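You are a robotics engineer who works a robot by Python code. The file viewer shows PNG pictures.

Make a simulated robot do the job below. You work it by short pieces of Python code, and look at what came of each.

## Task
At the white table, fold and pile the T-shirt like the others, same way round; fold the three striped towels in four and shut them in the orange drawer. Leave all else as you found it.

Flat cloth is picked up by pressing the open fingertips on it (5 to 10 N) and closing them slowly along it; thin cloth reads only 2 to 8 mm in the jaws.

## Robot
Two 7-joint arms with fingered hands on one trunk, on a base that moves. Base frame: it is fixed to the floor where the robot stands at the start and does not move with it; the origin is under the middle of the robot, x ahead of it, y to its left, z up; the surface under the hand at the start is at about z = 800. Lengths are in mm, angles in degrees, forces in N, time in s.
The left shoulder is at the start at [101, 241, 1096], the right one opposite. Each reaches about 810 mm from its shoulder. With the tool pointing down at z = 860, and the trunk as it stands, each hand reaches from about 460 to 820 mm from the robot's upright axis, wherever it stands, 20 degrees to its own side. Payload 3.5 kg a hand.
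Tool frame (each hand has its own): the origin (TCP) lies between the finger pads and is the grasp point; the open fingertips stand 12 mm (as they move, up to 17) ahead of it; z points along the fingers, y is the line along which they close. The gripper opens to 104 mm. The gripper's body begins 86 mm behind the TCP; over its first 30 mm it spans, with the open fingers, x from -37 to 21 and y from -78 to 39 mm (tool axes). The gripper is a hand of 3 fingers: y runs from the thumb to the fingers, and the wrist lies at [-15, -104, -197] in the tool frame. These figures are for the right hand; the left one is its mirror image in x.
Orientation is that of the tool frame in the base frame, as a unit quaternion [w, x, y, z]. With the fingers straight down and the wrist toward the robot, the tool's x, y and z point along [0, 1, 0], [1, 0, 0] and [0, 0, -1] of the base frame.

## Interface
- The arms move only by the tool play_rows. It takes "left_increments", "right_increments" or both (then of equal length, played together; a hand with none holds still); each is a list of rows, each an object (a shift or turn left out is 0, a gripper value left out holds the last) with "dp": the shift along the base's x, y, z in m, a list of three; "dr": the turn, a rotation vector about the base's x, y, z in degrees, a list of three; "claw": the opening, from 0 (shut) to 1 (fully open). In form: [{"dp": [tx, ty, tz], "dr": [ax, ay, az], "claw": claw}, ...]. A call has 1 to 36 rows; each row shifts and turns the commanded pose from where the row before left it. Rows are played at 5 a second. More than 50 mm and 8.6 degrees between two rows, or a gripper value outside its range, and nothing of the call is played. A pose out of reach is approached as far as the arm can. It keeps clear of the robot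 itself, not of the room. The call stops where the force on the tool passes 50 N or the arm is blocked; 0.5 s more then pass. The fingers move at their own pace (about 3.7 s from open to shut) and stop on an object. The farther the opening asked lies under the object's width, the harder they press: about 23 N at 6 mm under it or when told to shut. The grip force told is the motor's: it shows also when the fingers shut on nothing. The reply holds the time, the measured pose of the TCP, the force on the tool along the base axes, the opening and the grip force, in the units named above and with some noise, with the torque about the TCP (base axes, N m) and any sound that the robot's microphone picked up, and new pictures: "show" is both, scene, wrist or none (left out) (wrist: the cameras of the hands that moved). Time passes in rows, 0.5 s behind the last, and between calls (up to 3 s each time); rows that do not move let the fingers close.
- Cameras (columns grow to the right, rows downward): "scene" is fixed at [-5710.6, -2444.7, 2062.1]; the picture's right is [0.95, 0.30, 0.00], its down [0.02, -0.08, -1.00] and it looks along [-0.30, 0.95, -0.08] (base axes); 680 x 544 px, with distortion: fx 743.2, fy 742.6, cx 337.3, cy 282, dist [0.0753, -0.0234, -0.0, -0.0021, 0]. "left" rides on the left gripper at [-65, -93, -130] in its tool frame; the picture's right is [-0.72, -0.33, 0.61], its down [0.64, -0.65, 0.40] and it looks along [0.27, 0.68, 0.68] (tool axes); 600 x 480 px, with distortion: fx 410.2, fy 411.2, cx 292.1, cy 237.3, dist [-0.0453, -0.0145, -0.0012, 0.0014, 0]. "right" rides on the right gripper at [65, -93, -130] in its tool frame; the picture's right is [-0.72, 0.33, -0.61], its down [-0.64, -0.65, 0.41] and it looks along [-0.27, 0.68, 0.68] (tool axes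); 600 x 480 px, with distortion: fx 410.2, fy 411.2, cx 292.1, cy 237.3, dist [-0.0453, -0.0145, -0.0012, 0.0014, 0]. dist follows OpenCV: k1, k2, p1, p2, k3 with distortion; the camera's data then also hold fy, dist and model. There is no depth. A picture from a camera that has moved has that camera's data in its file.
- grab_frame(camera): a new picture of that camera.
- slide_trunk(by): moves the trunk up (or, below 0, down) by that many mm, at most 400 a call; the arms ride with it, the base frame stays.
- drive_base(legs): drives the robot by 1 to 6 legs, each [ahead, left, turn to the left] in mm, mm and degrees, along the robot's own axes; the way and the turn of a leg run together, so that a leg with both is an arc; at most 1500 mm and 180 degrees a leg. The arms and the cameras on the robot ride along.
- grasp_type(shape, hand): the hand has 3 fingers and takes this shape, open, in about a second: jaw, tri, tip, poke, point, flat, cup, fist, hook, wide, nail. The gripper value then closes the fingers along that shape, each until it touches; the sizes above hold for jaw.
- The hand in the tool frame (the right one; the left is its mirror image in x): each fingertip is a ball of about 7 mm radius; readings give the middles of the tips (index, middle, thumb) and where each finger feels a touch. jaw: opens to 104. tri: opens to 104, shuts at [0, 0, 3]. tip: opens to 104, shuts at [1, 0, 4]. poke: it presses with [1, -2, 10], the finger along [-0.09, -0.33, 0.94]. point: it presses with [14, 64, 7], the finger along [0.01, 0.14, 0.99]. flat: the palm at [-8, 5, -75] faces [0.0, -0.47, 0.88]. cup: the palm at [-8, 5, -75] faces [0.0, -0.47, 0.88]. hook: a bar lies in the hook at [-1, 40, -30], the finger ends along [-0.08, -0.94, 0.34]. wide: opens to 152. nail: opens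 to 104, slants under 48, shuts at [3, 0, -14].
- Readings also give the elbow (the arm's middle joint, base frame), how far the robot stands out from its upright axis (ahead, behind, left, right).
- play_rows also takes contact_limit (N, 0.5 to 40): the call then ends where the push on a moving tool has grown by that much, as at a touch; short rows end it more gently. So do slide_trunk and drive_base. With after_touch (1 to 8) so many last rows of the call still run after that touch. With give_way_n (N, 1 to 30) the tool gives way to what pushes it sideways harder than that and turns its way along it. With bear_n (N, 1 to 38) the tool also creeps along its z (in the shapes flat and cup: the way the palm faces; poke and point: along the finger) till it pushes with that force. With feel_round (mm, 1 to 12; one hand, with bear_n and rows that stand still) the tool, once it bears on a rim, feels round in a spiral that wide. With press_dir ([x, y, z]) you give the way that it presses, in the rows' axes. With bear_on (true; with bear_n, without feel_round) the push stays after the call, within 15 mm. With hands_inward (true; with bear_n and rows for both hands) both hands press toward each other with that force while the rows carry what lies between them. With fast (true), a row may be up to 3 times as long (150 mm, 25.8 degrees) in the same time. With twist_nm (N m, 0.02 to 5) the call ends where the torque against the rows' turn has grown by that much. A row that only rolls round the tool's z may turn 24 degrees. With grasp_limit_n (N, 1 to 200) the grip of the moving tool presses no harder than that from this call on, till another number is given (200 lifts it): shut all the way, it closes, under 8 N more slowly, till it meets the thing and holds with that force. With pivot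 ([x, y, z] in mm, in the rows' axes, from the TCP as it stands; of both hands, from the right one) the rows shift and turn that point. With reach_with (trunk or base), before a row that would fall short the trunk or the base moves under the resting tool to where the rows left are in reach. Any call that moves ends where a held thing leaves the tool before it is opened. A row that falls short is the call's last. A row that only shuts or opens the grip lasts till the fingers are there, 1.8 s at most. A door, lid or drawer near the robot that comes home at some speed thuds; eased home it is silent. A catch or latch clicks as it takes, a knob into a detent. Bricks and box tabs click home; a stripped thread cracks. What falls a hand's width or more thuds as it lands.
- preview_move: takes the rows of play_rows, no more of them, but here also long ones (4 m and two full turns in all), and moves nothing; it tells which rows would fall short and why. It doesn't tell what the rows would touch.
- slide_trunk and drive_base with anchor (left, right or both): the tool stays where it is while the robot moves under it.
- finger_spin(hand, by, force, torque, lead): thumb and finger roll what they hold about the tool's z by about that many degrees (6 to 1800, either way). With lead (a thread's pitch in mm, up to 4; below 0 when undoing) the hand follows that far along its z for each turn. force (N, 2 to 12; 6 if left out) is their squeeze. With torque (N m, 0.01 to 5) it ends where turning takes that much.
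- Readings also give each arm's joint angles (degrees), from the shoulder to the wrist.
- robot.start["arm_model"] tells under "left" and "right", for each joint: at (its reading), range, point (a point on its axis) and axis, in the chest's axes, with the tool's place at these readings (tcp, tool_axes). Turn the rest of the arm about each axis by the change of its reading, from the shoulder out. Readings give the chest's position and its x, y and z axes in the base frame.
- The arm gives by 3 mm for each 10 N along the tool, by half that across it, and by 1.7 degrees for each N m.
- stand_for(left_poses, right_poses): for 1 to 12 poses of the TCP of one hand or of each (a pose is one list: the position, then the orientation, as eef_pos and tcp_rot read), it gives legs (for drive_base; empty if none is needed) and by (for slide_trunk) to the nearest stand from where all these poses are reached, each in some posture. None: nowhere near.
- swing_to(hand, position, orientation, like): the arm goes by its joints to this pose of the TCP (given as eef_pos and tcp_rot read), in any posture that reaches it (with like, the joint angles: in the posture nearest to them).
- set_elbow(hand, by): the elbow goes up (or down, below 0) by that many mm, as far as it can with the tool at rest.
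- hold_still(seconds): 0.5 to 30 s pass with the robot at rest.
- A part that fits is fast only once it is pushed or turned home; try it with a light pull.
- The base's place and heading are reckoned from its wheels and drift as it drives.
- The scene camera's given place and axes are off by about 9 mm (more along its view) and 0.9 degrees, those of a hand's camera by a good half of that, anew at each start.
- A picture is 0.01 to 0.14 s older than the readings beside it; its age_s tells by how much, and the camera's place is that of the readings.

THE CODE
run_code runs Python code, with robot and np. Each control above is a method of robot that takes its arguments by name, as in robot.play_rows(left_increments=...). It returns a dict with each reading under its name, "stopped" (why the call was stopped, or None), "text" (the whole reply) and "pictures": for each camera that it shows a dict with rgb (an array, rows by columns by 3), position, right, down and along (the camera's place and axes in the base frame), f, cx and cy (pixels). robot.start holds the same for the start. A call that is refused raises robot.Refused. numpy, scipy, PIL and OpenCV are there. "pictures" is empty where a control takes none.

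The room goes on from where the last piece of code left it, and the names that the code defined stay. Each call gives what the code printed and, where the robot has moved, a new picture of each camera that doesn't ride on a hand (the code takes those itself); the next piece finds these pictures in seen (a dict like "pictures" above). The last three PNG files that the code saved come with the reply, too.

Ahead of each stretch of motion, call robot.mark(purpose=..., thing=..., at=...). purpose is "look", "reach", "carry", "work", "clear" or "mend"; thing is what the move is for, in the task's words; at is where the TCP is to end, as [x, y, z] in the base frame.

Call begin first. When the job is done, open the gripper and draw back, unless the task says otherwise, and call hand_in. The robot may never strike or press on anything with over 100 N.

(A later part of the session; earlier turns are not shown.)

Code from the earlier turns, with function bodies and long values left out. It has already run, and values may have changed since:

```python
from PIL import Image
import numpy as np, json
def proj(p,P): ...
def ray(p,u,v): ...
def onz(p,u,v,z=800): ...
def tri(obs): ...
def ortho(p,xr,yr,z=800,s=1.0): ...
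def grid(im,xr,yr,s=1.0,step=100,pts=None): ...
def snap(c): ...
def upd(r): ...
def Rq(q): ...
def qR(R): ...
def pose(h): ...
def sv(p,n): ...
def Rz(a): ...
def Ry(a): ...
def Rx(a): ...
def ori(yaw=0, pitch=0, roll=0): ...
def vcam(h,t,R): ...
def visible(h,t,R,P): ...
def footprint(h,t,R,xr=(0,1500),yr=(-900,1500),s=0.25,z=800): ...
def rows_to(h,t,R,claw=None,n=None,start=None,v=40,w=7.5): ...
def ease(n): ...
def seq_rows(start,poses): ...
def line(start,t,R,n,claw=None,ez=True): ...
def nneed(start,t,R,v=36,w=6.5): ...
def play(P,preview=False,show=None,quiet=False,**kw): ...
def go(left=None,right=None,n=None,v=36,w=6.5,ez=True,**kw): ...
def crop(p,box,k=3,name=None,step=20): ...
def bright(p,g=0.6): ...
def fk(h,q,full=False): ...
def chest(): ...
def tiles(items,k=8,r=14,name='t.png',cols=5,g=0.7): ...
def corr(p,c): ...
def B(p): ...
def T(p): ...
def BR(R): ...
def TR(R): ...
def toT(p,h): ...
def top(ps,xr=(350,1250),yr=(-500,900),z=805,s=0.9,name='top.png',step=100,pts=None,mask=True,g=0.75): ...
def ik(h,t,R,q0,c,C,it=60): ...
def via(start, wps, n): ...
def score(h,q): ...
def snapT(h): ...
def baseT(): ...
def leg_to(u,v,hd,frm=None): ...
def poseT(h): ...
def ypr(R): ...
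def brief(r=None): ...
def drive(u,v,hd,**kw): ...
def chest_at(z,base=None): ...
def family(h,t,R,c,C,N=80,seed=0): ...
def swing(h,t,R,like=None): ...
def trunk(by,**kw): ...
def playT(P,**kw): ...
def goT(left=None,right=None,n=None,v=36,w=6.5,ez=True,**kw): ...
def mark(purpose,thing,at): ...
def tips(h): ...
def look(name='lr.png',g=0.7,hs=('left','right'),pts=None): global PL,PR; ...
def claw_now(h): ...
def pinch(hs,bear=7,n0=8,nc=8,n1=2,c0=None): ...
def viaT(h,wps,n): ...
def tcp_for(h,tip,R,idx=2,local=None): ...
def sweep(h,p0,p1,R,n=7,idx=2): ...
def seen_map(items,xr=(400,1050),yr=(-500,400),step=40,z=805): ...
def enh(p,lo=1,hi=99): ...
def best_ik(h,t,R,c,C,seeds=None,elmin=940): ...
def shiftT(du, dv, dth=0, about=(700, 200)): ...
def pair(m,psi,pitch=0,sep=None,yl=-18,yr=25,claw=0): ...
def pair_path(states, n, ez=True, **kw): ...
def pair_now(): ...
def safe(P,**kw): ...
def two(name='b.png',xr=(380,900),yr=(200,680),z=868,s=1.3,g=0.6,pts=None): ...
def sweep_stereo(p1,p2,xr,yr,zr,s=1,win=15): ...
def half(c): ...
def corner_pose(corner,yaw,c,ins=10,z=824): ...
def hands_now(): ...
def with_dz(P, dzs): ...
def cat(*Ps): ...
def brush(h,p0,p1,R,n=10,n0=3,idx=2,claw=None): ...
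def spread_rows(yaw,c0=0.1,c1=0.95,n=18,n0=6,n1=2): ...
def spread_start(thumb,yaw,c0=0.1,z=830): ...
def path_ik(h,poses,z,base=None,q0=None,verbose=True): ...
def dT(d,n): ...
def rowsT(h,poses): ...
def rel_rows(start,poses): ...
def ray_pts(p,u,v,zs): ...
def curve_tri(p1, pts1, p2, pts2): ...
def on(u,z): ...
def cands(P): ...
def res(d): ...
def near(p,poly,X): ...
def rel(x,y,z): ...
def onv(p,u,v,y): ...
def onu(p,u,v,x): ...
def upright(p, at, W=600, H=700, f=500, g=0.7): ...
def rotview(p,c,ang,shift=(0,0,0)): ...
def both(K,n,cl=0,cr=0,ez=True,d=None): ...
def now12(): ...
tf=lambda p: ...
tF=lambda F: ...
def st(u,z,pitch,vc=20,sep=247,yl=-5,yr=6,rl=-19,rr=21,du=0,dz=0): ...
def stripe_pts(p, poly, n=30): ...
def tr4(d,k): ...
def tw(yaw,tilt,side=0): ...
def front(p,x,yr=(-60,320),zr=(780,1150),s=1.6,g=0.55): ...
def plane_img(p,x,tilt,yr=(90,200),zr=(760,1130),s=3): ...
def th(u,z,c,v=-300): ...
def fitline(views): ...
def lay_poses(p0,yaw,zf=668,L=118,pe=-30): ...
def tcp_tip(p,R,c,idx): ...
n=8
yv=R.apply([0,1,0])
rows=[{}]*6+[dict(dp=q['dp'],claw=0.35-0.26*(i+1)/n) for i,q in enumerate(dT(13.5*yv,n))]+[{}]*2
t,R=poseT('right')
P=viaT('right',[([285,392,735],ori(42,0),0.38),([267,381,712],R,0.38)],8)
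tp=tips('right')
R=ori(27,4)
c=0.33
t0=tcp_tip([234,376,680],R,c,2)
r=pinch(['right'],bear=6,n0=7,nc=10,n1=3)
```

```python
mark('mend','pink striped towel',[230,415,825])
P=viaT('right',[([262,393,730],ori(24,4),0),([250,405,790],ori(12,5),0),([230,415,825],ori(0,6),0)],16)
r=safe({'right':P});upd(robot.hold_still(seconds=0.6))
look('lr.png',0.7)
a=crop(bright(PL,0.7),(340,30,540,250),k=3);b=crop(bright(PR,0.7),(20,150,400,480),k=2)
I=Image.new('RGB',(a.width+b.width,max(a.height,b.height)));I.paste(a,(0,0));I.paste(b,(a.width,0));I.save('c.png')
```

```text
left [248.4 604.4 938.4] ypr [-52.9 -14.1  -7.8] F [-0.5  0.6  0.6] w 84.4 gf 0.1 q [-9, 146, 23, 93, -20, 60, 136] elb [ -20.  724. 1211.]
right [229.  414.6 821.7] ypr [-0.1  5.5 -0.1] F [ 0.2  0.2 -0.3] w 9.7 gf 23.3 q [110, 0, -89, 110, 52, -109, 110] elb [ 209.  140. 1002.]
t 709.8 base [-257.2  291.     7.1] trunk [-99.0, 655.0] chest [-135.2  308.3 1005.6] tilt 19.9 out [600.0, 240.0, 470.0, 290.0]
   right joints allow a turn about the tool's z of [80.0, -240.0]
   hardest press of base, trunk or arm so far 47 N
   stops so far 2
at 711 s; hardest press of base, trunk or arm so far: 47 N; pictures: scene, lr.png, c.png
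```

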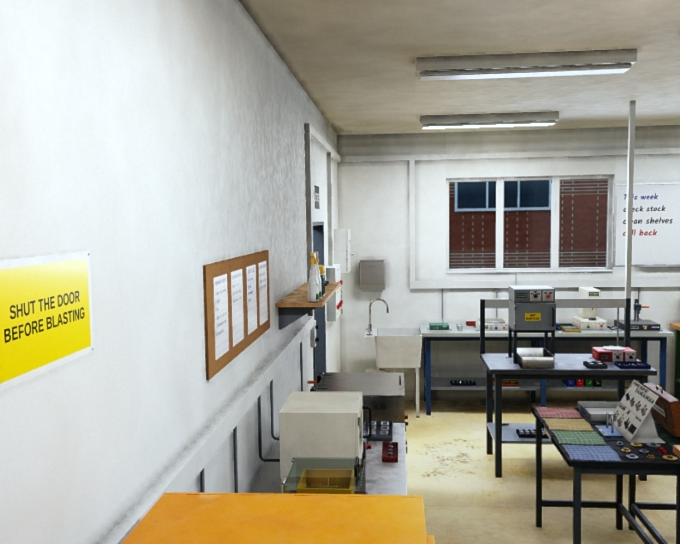

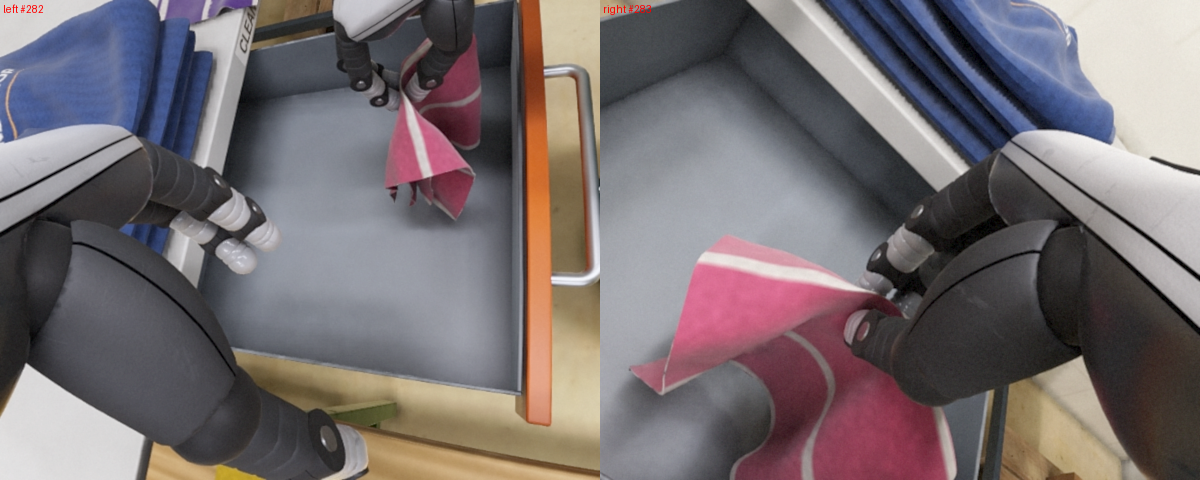

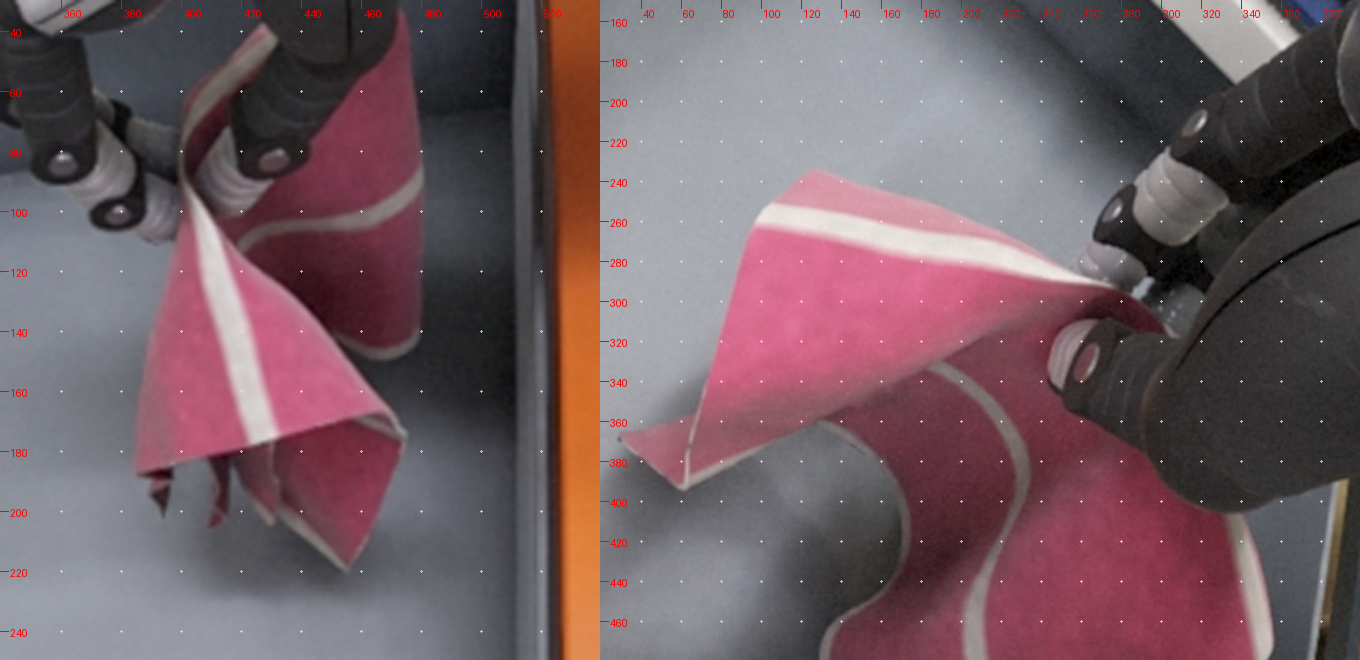

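```python
print(tri([(PL,456,219),(PR,29,368)]));print(tri([(PL,474,175),(PR,61,393)]));print(tri([(PL,427,176),(PR,99,256)]))
for px in ((394,202),(411,205),(430,204)): print([onz(PL,*px,z).round() for z in (690,700,710)])
W=[([222,420,808],ori(0,-6),0),([245,422,780],ori(0,-16),0),([288,423,742],ori(0,-26),0),([318,423,708],ori(0,-32),0),([333,423,686],ori(0,-34),0)]
P=viaT('right',W,22)
path_ik('right',[p[:2] for p in P[3::3]],1005)
```

```text
(array([202.1, 475.3, 704.9]), [array([1.1, 0.6]), array([ 2.3, -1. ])])
(array([184.4, 459.6, 761.7]), [array([2. , 1.3]), array([ 4.8, -2.1])])
(array([214.6, 482.3, 810. ]), [array([2.2, 2. ]), array([ 6.2, -1.3])])
[array([265., 449., 690.]), array([263., 453., 700.]), array([261., 457., 710.])]
[array([248., 453., 690.]), array([246., 457., 700.]), array([244., 461., 710.])]
[array([229., 452., 690.]), array([228., 456., 700.]), array([226., 461., 710.])]
[222. 418. 816.] [ 0. -1. -0.] err 0 [ 108.   -0.  -86.  106.   56. -107.  107.] [206. 137. 997.]
[223. 420. 806.] [ 0. -7.  0.] err 0 [ 106.    0.  -85.  102.   59. -104.  104.] [206. 134. 987.]
[240. 422. 785.] [  0. -14.   0.] err 0 [ 104.    1.  -84.   94.   63. -100.   97.] [206. 129. 974.]
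[270. 423. 758.] [  0. -22.   0.] err 0 [101.   1. -83.  82.  66. -94.  86.] [204. 131. 960.]
[299. 423. 731.] [  0. -28.   0.] err 0 [ 99.  -2. -83.  66.  69. -90.  75.] [199. 146. 948.]
[320. 423. 706.] [  0. -32.   0.] err 0 [ 97.  -7. -83.  51.  71. -87.  64.] [190. 169. 940.]
[333. 423. 686.] [  0. -34.   0.] err 0 [ 96. -11. -83.  38.  72. -84.  57.] [180. 191. 936.]
at 711 s; hardest press of base, trunk or arm so far: 47 N; pictures: none, as the robot has not moved
```

```python
mark('carry','pink striped towel',[335,423,686])
W=[([216,419,806],ori(0,-3),0),([226,422,784],ori(0,-12),0),([274,423,755],ori(0,-22),0),([313,423,715],ori(0,-30),0),([335,423,686],ori(0,-33),0)]
r=safe({'right':viaT('right',W,22)})
look('lr.png',0.7)
two('b.png',xr=(170,400),yr=(310,540),z=670,s=2.6,g=0.7)
```

```text
left [248.4 604.3 938.5] ypr [-52.9 -14.1  -7.8] F [-0.   0.8  0.3] w 84.4 gf 0.1 q [-9, 146, 23, 93, -20, 60, 136] elb [ -20.  724. 1211.]
right [335.  422.2 686.4] ypr [ -0.1 -32.8  -0.1] F [-0.2  0.2  0.2] w 4.8 gf 23.1 q [98, -9, -88, 44, 76, -82, 60] elb [191. 182. 941.]
t 716.2 base [-257.2  291.     7.1] trunk [-99.0, 655.0] chest [-134.9  308.2 1004.8] tilt 19.9 out [680.0, 240.0, 470.0, 300.0]
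   right joints allow a turn about the tool's z of [10.0, -70.0]
   hardest press of base, trunk or arm so far 47 N
   stops so far 2
at 716 s; hardest press of base, trunk or arm so far: 47 N; pictures: scene, lr.png, b.png
```

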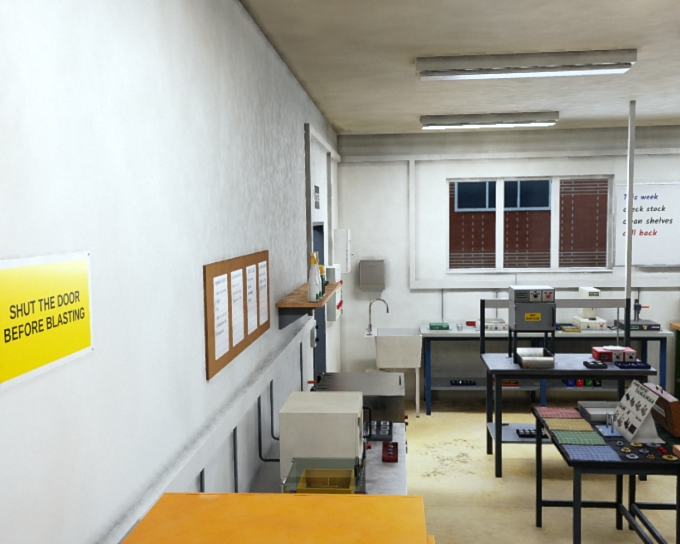

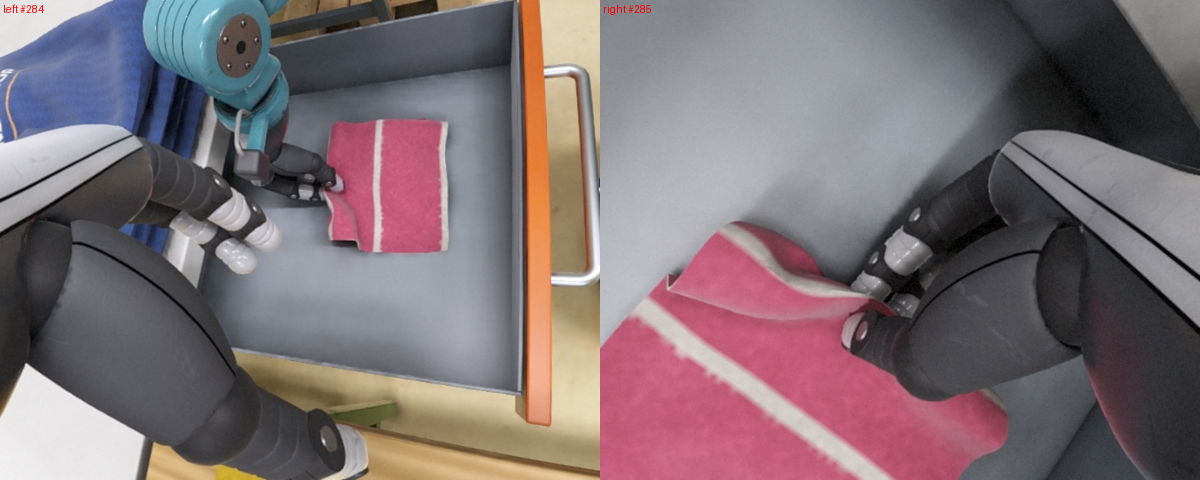

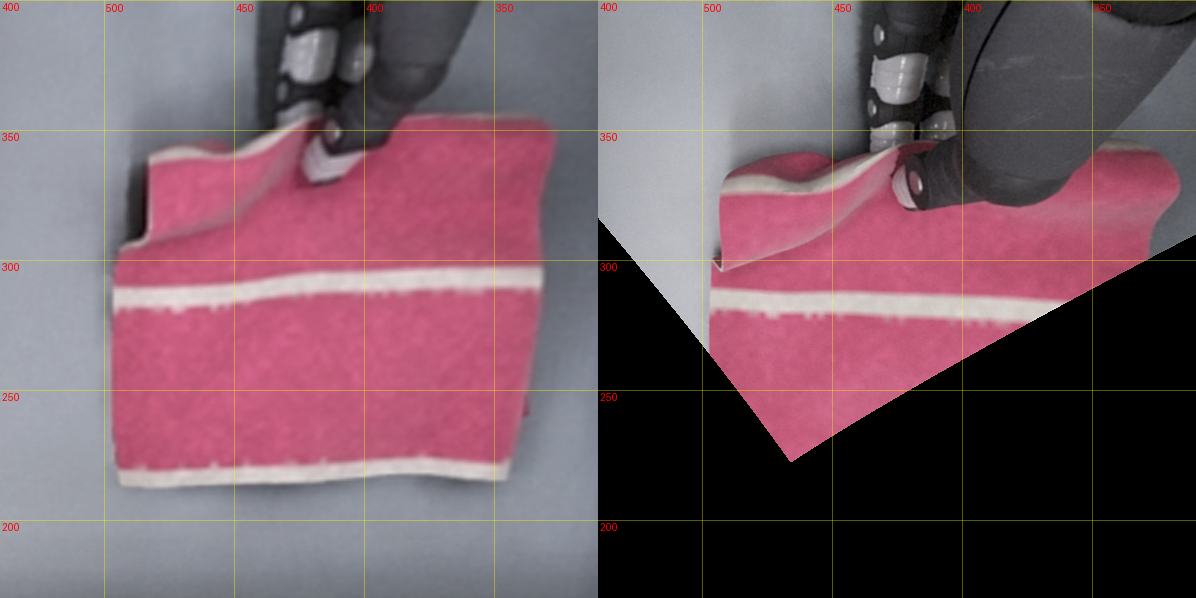

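```python
mark('clear','pink striped towel',[330,420,745])
r=upd(robot.play_rows(right_increments=[dict(claw=0.24)]))
W=[([352,422,692],ori(0,-21),0.24),([371,422,705],ori(0,-6),0.24),([368,421,730],ori(0,0),0.3),([325,418,748],ori(0,0),0.55)]
r=safe({'right':viaT('right',W,15)})
look('lr.png',0.7)
two('b.png',xr=(170,400),yr=(310,540),z=670,s=2.6,g=0.7)
a=crop(bright(PL,0.7),(300,100,470,270),k=4);a.save('c.png')
```

```text
left [248.6 604.4 938.1] ypr [-52.9 -14.1  -7.8] F [-0.3  0.6  0.6] w 84.4 gf 0.2 q [-9, 146, 23, 93, -20, 60, 136] elb [ -20.  724. 1211.]
right [325.  418.4 747.7] ypr [-0.2 -0.2  0. ] F [-0.1  0.1  0.3] w 55.9 gf 0.2 q [105, 3, -94, 89, 49, -88, 96] elb [211. 125. 971.]
t 720.9 base [-257.2  291.     7.1] trunk [-99.0, 655.0] chest [-134.9  308.3 1005.1] tilt 19.9 out [660.0, 240.0, 470.0, 300.0]
   right joints allow a turn about the tool's z of [60.0, -140.0]
   hardest press of base, trunk or arm so far 47 N
   stops so far 2
at 721 s; hardest press of base, trunk or arm so far: 47 N; pictures: scene, lr.png, b.png, c.png
```

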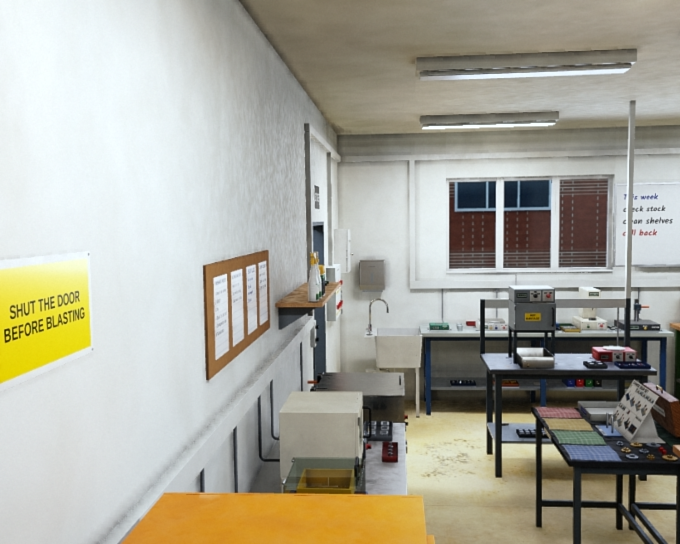

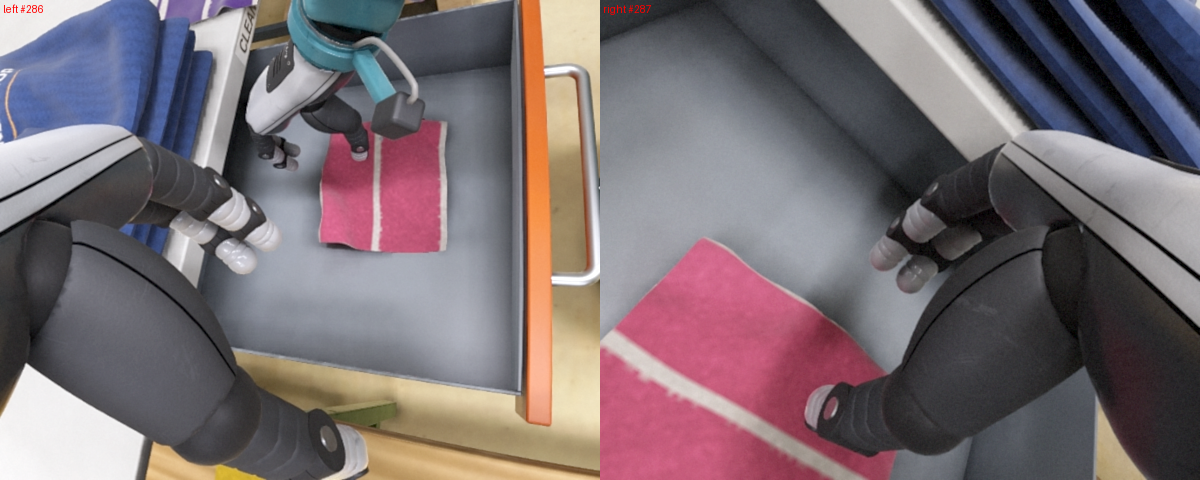

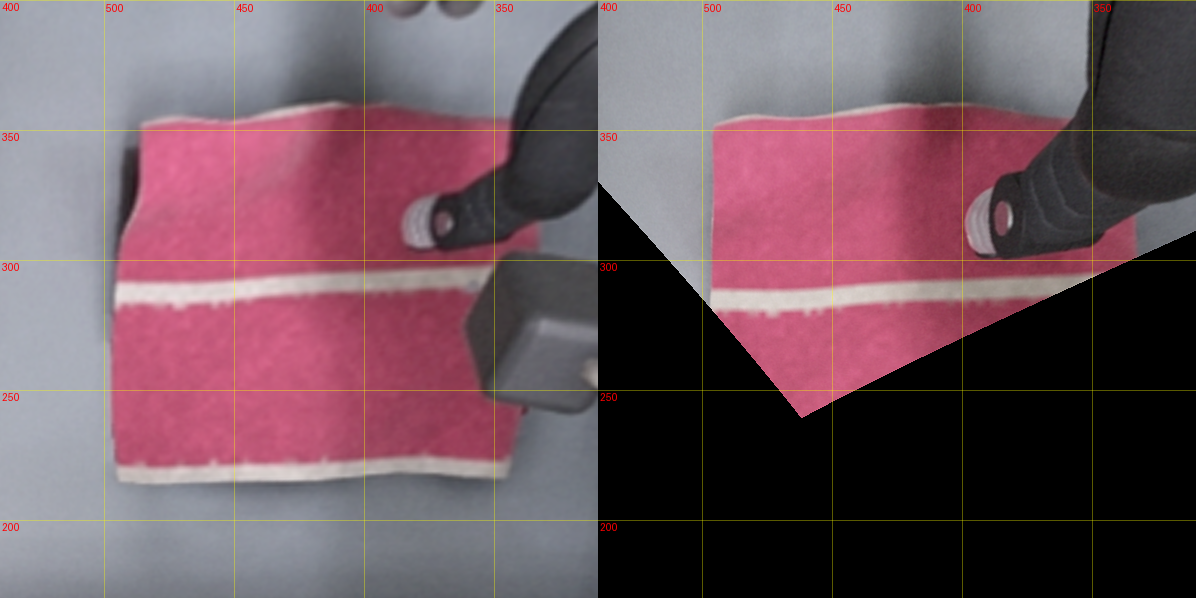

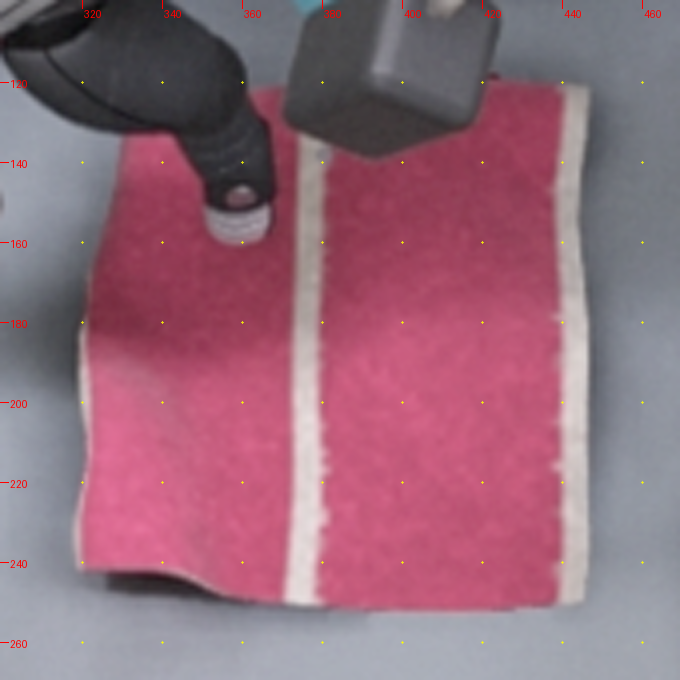

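```python
mark('carry','pink striped towel',[378,420,679])
R=ori(0,2)
P=viaT('right',[([280,416,725],R,0.25),([267,415,688],R,0.25)],8)
path_ik('right',[P[-1][:2],([378,420,678],R)],1005)
r=safe({'right':P})
print(robot.preview_move(right_increments=dT([111,5,-10],10))['text'][:60])
e=ease(16);rows=[{}]*8+[dT(np.array([111,5,0])*(e[i+1]-e[i]),1)[0] for i in range(16)]
r=upd(robot.play_rows(right_increments=rows,bear_n=4));brief(r);print(tips('right'))
look('lr.png',0.7)
```

```text
[267. 415. 688.] [0. 2. 0.] err 0 [  98.    1. -102.   97.   41.  -91.  108.] [201. 129. 938.]
[378 420 678] [0. 2. 0.] err 0 [  98.   -2. -101.   71.   43.  -74.   92.] [198. 142. 938.]
left [248.4 604.3 938.4] ypr [-52.9 -14.1  -7.8] F [-0.8  0.7  0.5] w 84.4 gf 0.0 q [-9, 146, 23, 93, -20, 60, 136] elb [ -20.  724. 1211.]
right [266.9 414.9 688.5] ypr [ 0.2  1.9 -0.2] F [-0.4 -0.   0.5] w 25.0 gf 0.0 q [99, 2, -101, 98, 40, -92, 108] elb [205. 130. 935.]
t 722.9 base [-257.2  291.     7.1] trunk [-99.0, 655.0] chest [-135.1  308.3 1005.4] tilt 19.9 out [600.0, 240.0, 470.0, 300.0]
   right joints allow a turn about the tool's z of [80.0, -80.0]
   hardest press of base, trunk or arm so far 47 N
   stops so far 2
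every row is in reach
right fingertips at the last pose, as 
left [248.2 604.3 938.6] ypr [-52.9 -14.   -7.7] F [-0.6  0.4  0.7] w 84.4 gf 0.1 q [-9, 146, 23, 93, -20, 60, 136] elb [ -20.  724. 1211.]
right [378.2 419.7 676.8] ypr [ 0.2  1.8 -0.2] F [-1.  -0.3  2.3] w 26.5 gf 0.1 q [98, 0, -98, 72, 41, -76, 91] elb [201. 140. 930.]
t 728.3 base [-257.2  291.     7.1] trunk [-99.0, 655.0] chest [-135.3  308.2 1005.4] tilt 19.9 out [700.0, 240.0, 470.0, 290.0]
   right joints allow a turn about the tool's z of [40.0, -110.0]
   hardest press of base, trunk or arm so far 47 N
   stops so far 2
[[398.4 425.1 673.5]
 [398.3 408.7 673.1]
 [357.4 420.2 673.7]]
at 728 s; hardest press of base, trunk or arm so far: 47 N; pictures: scene, lr.png
```

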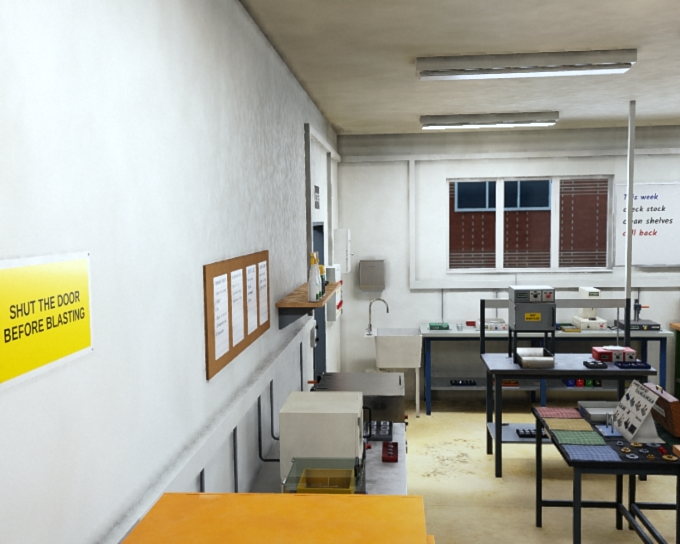

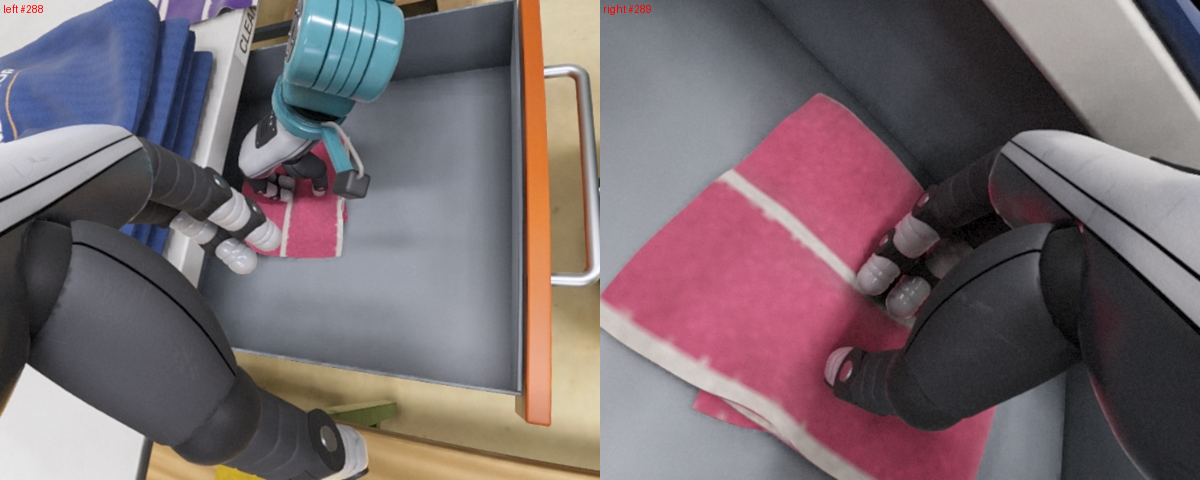

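```python
print(onz(PR,94,405,665).round(),onz(PR,0,325,668).round())
mark('clear','pink striped towel',[300,380,830])
t,R=poseT('right')
r=safe({'right':viaT('right',[(t+[-3,0,25],R,0.25),([345,405,770],ori(0,-3),0.5),([305,385,830],ori(0,-5),0.6)],9)})
look('lr.png',0.7)
two('b.png',xr=(280,510),yr=(310,540),z=670,s=2.6,g=0.6)
```

```text
[320. 460. 665.] [323. 496. 668.]
left [248.4 604.3 938.4] ypr [-52.9 -14.1  -7.8] F [-0.9  0.9  0.4] w 84.4 gf 0.1 q [-9, 146, 23, 93, -20, 60, 136] elb [ -20.  724. 1212.]
right [305.6 385.3 828.3] ypr [ 0.1 -4.6  0. ] F [ 0.4  0.6 -0.3] w 61.1 gf 0.0 q [110, 9, -84, 97, 59, -98, 92] elb [ 215.   91. 1005.]
t 730.8 base [-257.2  291.     7.1] trunk [-100.0, 655.0] chest [-135.4  308.2 1006.2] tilt 19.8 out [640.0, 240.0, 470.0, 310.0]
   right joints allow a turn about the tool's z of [80.0, -150.0]
   hardest press of base, trunk or arm so far 47 N
   stops so far 2
at 731 s; hardest press of base, trunk or arm so far: 47 N; pictures: scene, lr.png, b.png
```

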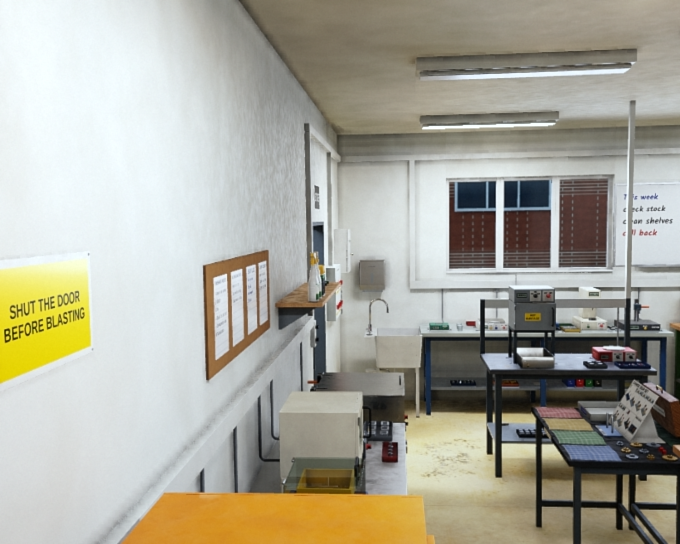

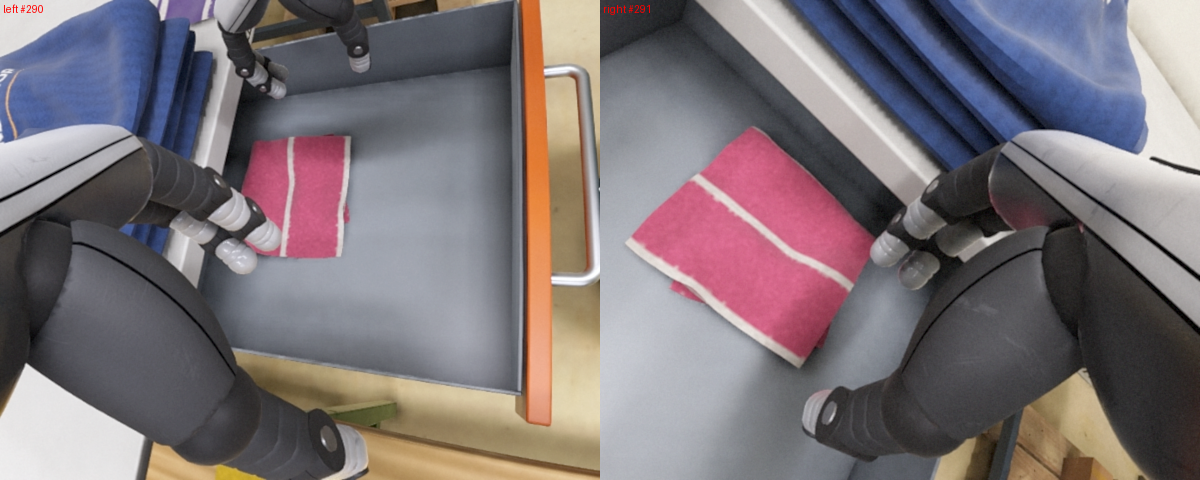

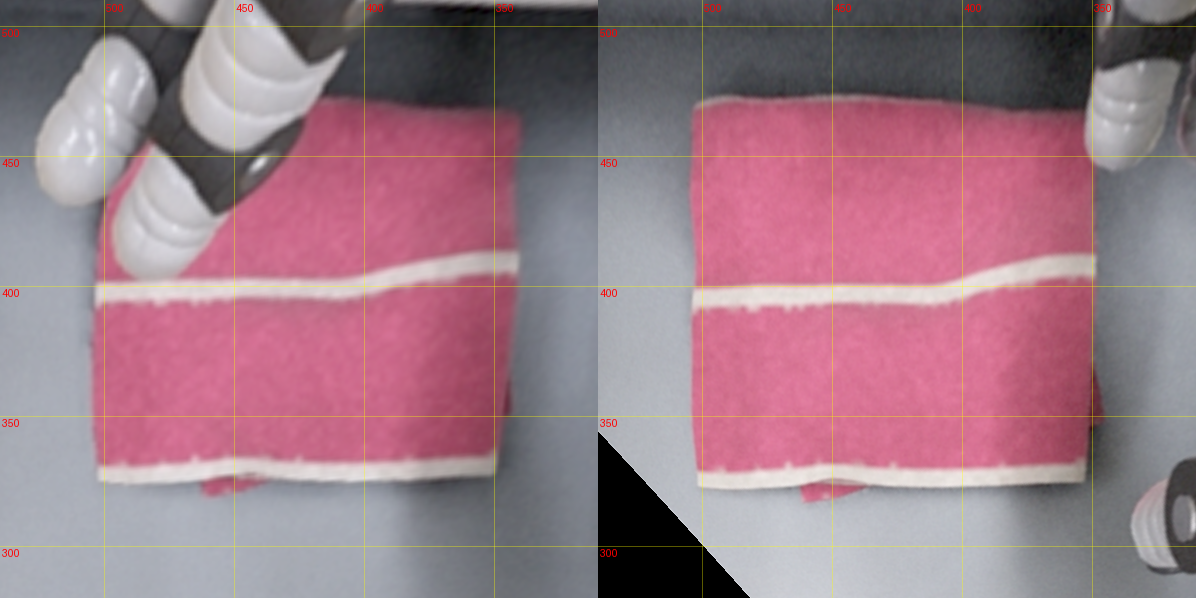

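```python
P=viaT('right',[([330,280,900],ori(0,0),0.5),([440,0,925],ori(0,0),0.4),([490,-105,900],ori(0,0),0.35)],18)
path_ik('right',[p[:2] for p in P[2::3]]+[([515,-105,815],ori(0,4)),([515,-105,970],ori(0,4))],1005)
def lay2(vc,u0=205,yaw=0):
    return [([u0+20,vc,930],ori(yaw,8)),([u0+10,vc,860],ori(yaw,6)),([u0,vc,806],ori(yaw,-3)),([u0+50,vc,755],ori(yaw,-22)),([u0+100,vc,686],ori(yaw,-33))]
print('right lane from here');path_ik('right',lay2(352),1005)
for b in ((-215,330,10),(-230,350,14),(-240,360,8)):
    b=np.array(b,float);print('=== ',b)
    print('purple');path_ik('right',[([450,110,900],ori(60,0)),([487,120,816],ori(90,1.5)),([487,120,970],ori(90,1.5))],1005,base=b)
    print('left lane');path_ik('right',[([350,400,960],ori(30,5))]+lay2(537),1005,base=b)
```

```text
[317. 332. 868.] [ 0. -2.  0.] err 0 [113.  18. -81. 104.  61. -99.  88.] [ 211.   41. 1025.]
[339. 251. 913.] [ 0. -0.  0.] err 0 [117.  32. -78. 110.  65. -99.  80.] [ 192.  -32. 1041.]
[376. 147. 935.] [ 0. -0.  0.] err 0 [117.  47. -75. 107.  68. -93.  63.] [ 155. -105. 1038.]
[421.  41. 931.] [ 0. -0.  0.] err 0 [115.  58. -74.  97.  70. -85.  44.] [ 121. -146. 1026.]
[462. -46. 915.] [ 0. -0.  0.] err 0 [113.  60. -73.  81.  72. -77.  26.] [ 111. -156. 1018.]
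[ 490. -105.  900.] [ 0. -0.  0.] err 0 [112.  59. -73.  65.  75. -72.  12.] [ 119. -149. 1015.]
[ 515 -105  815] [0. 4. 0.] err 0 [101.  58. -75.  64.  73. -56.  14.] [ 119. -149.  980.]
[ 515 -105  970] [0. 4. 0.] err 0 [120.  51. -71.  52.  74. -74.   6.] [ 141. -121. 1046.]
right lane from here
[225 352 930] [0. 8. 0.] err 0 [ 125.   10.  -80.  119.   67. -112.  108.] [ 201.   79. 1084.]
[215 352 860] [0. 6. 0.] err 0 [ 118.   10.  -87.  124.   61. -110.  114.] [ 209.   83. 1046.]
[205 352 806] [ 0. -3.  0.] err 0 [ 111.   11.  -90.  121.   61. -104.  113.] [ 213.   76. 1010.]
[255 352 755] [  0. -22.   0.] err 0 [105.  15. -89. 100.  71. -91.  92.] [212.  58. 976.]
[305 352 686] [  0. -33.   0.] err 0 [ 98.   9. -90.  73.  76. -83.  71.] [207.  85. 939.]
===  [-215.  330.   10.]
purple
[450 110 900] [60. -0.  0.] err 0 [110.  62. -72.  84. 106. -75. -28.] [ 171. -103. 1010.]
[487 120 816] [90.  1.  0.] err 0 [103.  45. -73.  51. 115. -87. -74.] [227. -32. 982.]
[487 120 970] [90.  1.  0.] err 0 [ 122.   35.  -73.   32.  114. -104.  -72.] [ 240.   13. 1066.]
left lane
[350 400 960] [30.  5. -0.] err 0 [120.  26. -73. 108.  69. -88.  61.] [ 255.   61. 1059.]
[225 537 930] [0. 8. 0.] err 0 [ 128.  -15.  -82.   93.   67. -112.  111.] [ 209.  267. 1093.]
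[215 537 860] [0. 6. 0.] err 0 [ 121.  -16.  -89.   97.   63. -109.  117.] [ 217.  272. 1056.]
[205 537 806] [ 0. -3.  0.] err 0 [ 113.  -14.  -91.   96.   64. -104.  117.] [ 226.  267. 1020.]
[255 537 755] [  0. -22.   0.] err 0 [105.  -9. -90.  78.  71. -92.  97.] [239. 242. 979.]
[305 537 686] [  0. -33.   0.] err 0 [ 97. -14. -91.  50.  76. -83.  75.] [223. 263. 940.]
===  [-230.  350.   14.]
purple
[450 110 900] [60. -0.  0.] err 0 [110.  68. -72.  81. 107. -77. -33.] [ 161.  -79. 1010.]
[487 120 816] [90.  1.  0.] err 0 [103.  50. -73.  46. 117. -89. -79.] [223.  -4. 986.]
[487 120 970] [90.  1.  0.] err 0 [ 125.   37.  -75.   21.  112. -108.  -80.] [ 240.   55. 1076.]
left lane
[350 400 960] [30.  5. -0.] err 0 [119.  36. -73. 113.  70. -88.  60.] [ 248.   62. 1053.]
[225 537 930] [0. 8. 0.] err 0 [ 129.   -5.  -84.  102.   70. -112.  114.] [ 220.  272. 1102.]
[215 537 860] [0. 6. 0.] err 0 [ 122.   -6.  -91.  106.   66. -109.  121.] [ 229.  279. 1065.]
[205 537 806] [ 0. -3.  0.] err 0 [ 115.   -5.  -93.  105.   66. -104.  121.] [ 238.  273. 1029.]
[255 537 755] [  0. -22.   0.] err 0 [107.   2. -92.  87.  73. -91. 100.] [251. 243. 986.]
[305 537 686] [  0. -33.   0.] err 0 [ 99.  -1. -92.  62.  78. -83.  79.] [241. 257. 944.]
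===  [-240.  360.    8.]
purple
[450 110 900] [60. -0.  0.] err 0 [111.  55. -72.  71. 106. -78. -36.] [ 155.  -63. 1013.]
[487 120 816] [90.  1.  0.] err 2 [109.  26. -73.  11. 112. -96. -94.] [ 226.   73. 1005.]
[487 120 970] [90.  1.  0.] err 23 [ 126.   23.  -70.    5.  105. -108.  -87.] [ 209.   44. 1069.]
left lane
[350 400 960] [30.  5. -0.] err 0 [119.  28. -73. 105.  70. -84.  55.] [ 218.   64. 1055.]
[225 537 930] [0. 8. 0.] err 0 [ 125.  -10.  -81.   97.   64. -111.  107.] [ 195.  262. 1084.]
[215 537 860] [0. 6. 0.] err 0 [ 118.  -11.  -88.  101.   60. -109.  113.] [ 203.  265. 1046.]
[205 537 806] [ 0. -3.  0.] err 0 [ 111.  -10.  -90.   99.   61. -104.  113.] [ 209.  260. 1011.]
[255 537 755] [  0. -22.   0.] err 0 [104.  -6. -88.  78.  70. -92.  92.] [215. 242. 973.]
[305 537 686] [  0. -33.   0.] err 0 [ 97. -13. -89.  47.  75. -83.  69.] [196. 275. 938.]
at 731 s; hardest press of base, trunk or arm so far: 47 N; pictures: none, as the robot has not moved
```

```python
mark('reach','teal striped towel',[515,-110,815])
P=viaT('right',[([330,280,895],ori(0,-2),0.5),([420,20,925],ori(0,0),0.4),([455,-135,895],ori(5,0),0.35)],18)
r=safe({'right':P})
look('lr.png',0.7,hs=('right',))
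top([PR],xr=(400,700),yr=(-260,60),z=808,s=2.6,name='top.png',step=20,mask=False)
```

```text
left [248.3 604.4 938.3] ypr [-52.9 -14.1  -7.8] F [-0.6  0.9  0.2] w 84.4 gf 0.0 q [-9, 146, 23, 93, -20, 60, 136] elb [ -20.  724. 1212.]
right [ 454.3 -134.5  895.1] ypr [ 4.7 -0.4  0.4] F [0.  0.2 0.4] w 35.9 gf 0.0 q [110, 68, -72, 71, 81, -71, 5] elb [  86. -177. 1010.]
t 735.0 base [-257.3  291.     7.1] trunk [-100.0, 655.0] chest [-135.6  308.3 1006.3] tilt 19.8 out [710.0, 240.0, 470.0, 580.0]
   right joints allow a turn about the tool's z of [110.0, -40.0]
   hardest press of base, trunk or arm so far 47 N
   stops so far 2
at 735 s; hardest press of base, trunk or arm so far: 47 N; pictures: scene, lr.png, top.png
```

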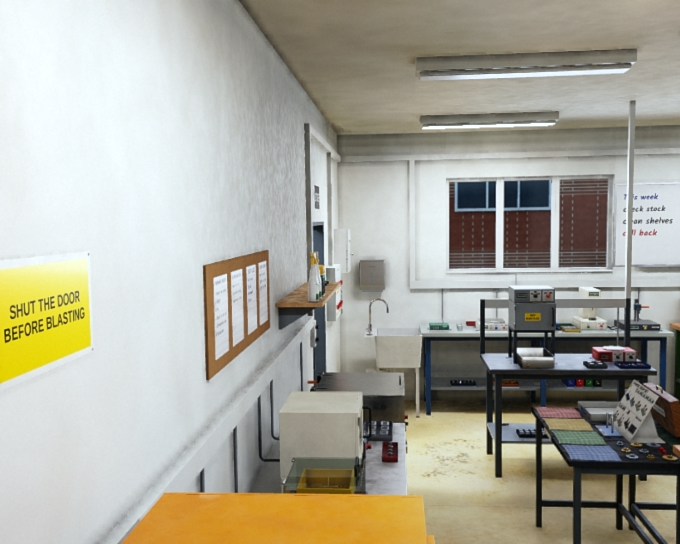

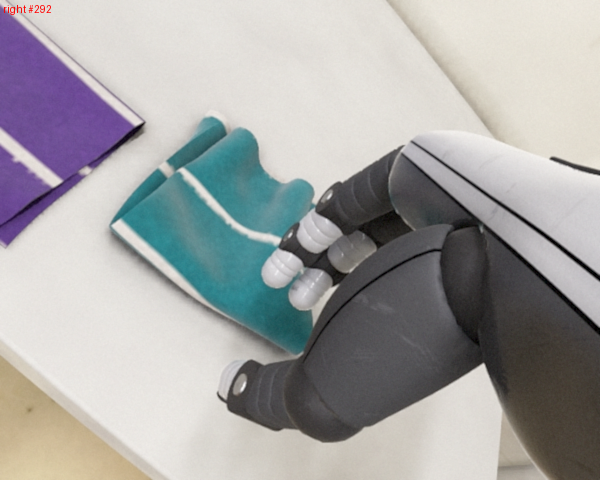

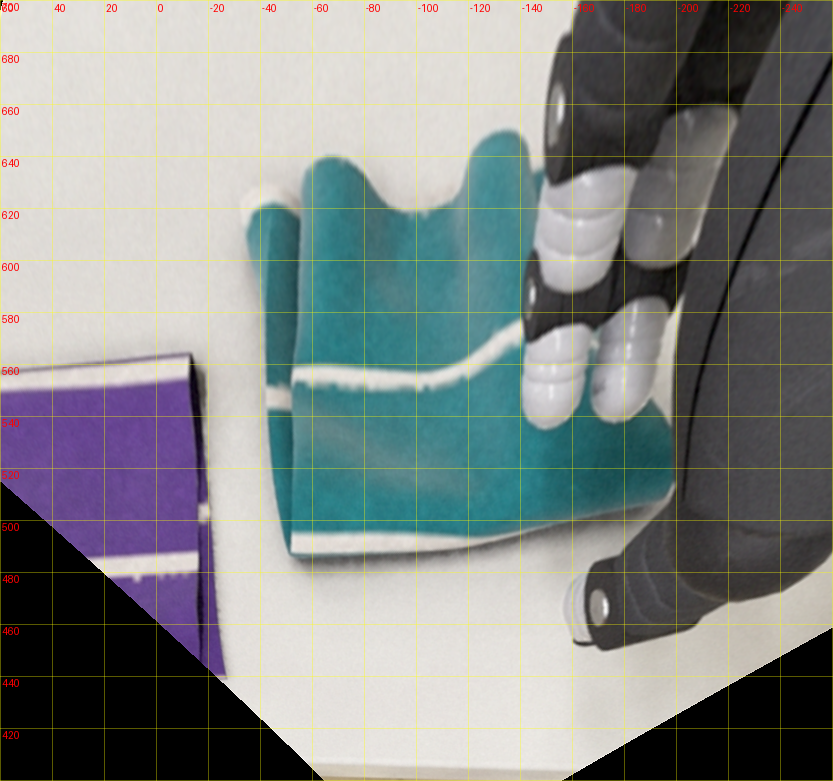

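```python
R=ori(6,4);c=0.25
t0=tcp_tip([477,-116,819],R,c,2)
r=safe({'right':viaT('right',[(t0+[-3,-2,30],R,c),(t0,R,c)],8)});tp=tips('right');print(tp)
look('lr.png',0.7,hs=('right',),pts=[[*q[:2],804] for q in tp])
```

```text
left [248.4 604.3 938.4] ypr [-52.9 -14.1  -7.8] F [-0.7  0.6  0.2] w 84.4 gf 0.1 q [-9, 146, 23, 93, -20, 60, 136] elb [ -20.  724. 1212.]
right [ 497.4 -114.   823.5] ypr [ 6.1  4.2 -0.2] F [-0.1 -0.1  0.6] w 23.5 gf 0.0 q [100, 63, -72, 68, 79, -56, 5] elb [ 104. -163.  982.]
t 737.0 base [-257.2  291.     7.1] trunk [-100.0, 655.0] chest [-135.6  308.2 1006.2] tilt 19.8 out [750.0, 240.0, 470.0, 570.0]
   right joints allow a turn about the tool's z of [100.0, -40.0]
   hardest press of base, trunk or arm so far 47 N
   stops so far 2
[[ 517.7 -105.7  821.4]
 [ 518.7 -123.8  820. ]
 [ 476.2 -116.2  818.7]]
at 737 s; hardest press of base, trunk or arm so far: 47 N; pictures: scene, lr.png
```

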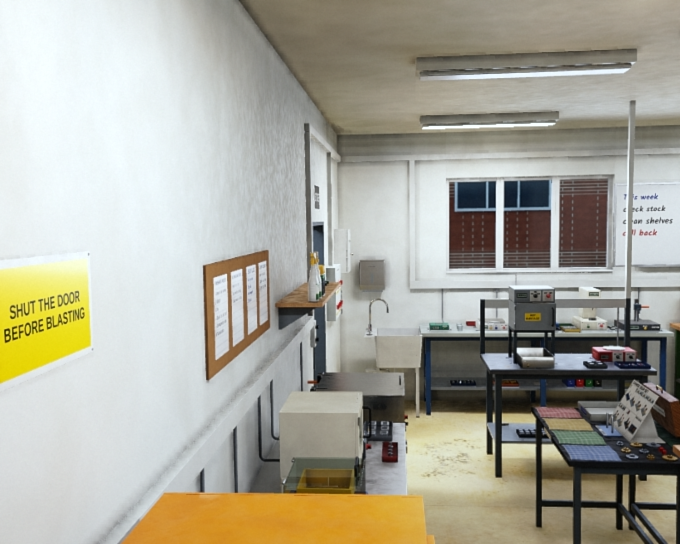

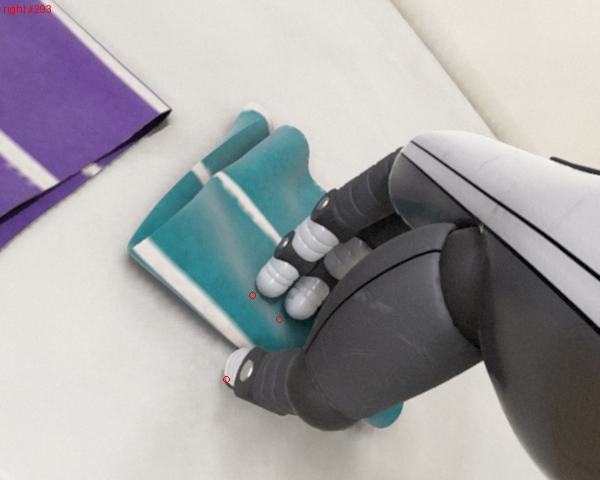

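```python
r=pinch(['right'],bear=6,n0=8,nc=8,n1=3);print(tips('right'))
look('lr0.png',0.7,hs=('right',))
```

```text
left [247.8 604.5 938.7] ypr [-52.9 -14.   -7.7] F [-0.2  0.5  0.6] w 84.4 gf 0.0 q [-9, 146, 23, 93, -20, 60, 136] elb [ -20.  724. 1212.]
right [ 498.7 -113.9  813.4] ypr [ 6.   4.6 -0.1] F [-0.4  0.6  5.7] w 5.2 gf 23.4 q [99, 63, -72, 68, 79, -54, 5] elb [ 104. -163.  977.]
t 741.9 base [-257.3  291.     7.1] trunk [-100.0, 655.0] chest [-136.1  308.5 1006.3] tilt 19.8 out [740.0, 240.0, 470.0, 570.0]
   left_mean force [-0.51, 0.42, 0.56]
   right_mean force [-0.24, -0.34, 4.62]
   right joints allow a turn about the tool's z of [100.0, -40.0]
   hardest press of base, trunk or arm so far 47 N
   stops so far 2
[[ 505.3 -107.7  811.3]
 [ 507.8 -122.6  812.4]
 [ 490.5 -114.3  810.3]]
at 742 s; hardest press of base, trunk or arm so far: 47 N; pictures: scene, lr0.png
```

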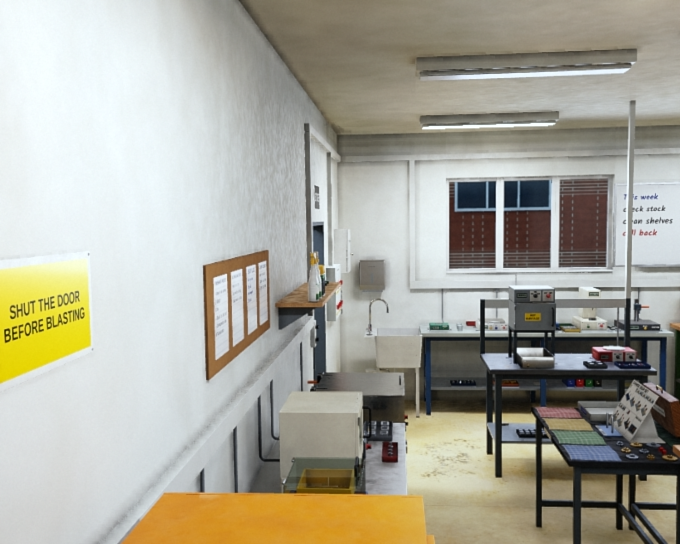

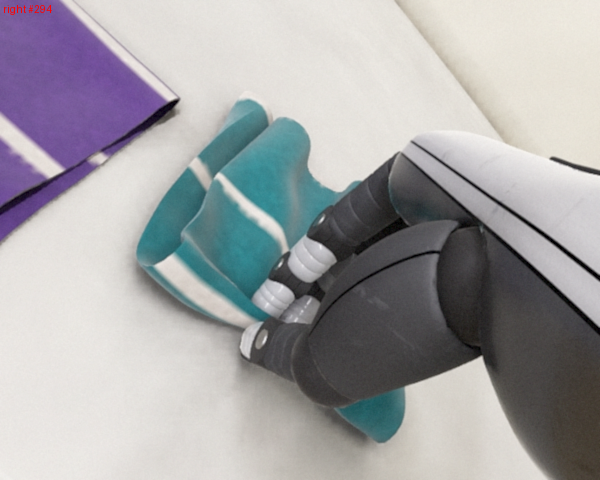

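```python
mark('carry','teal striped towel',[505,-112,965])
P=viaT('right',[([506,-114,860],ori(6,4),0),([512,-113,915],ori(5,4),0),([505,-112,965],ori(3,4),0)],14)
r=safe({'right':P})
look('lr.png',0.7,hs=('right',))
```

```text
left [248.3 604.3 938.5] ypr [-52.9 -14.1  -7.8] F [-0.1  0.6  0.6] w 84.4 gf 0.0 q [-9, 146, 23, 93, -20, 60, 136] elb [ -20.  724. 1212.]
right [ 504.9 -112.5  961.9] ypr [ 3.3  3.8 -0.5] F [-0.5 -0.1 -0.6] w 4.4 gf 23.4 q [117, 55, -67, 56, 74, -75, 2] elb [ 134. -132. 1035.]
t 745.1 base [-257.2  291.     7.1] trunk [-100.0, 654.0] chest [-135.7  308.2 1006.3] tilt 19.8 out [750.0, 240.0, 470.0, 560.0]
   right joints allow a turn about the tool's z of [80.0, -30.0]
   hardest press of base, trunk or arm so far 47 N
   stops so far 2
at 746 s; hardest press of base, trunk or arm so far: 47 N; pictures: scene, lr.png
```

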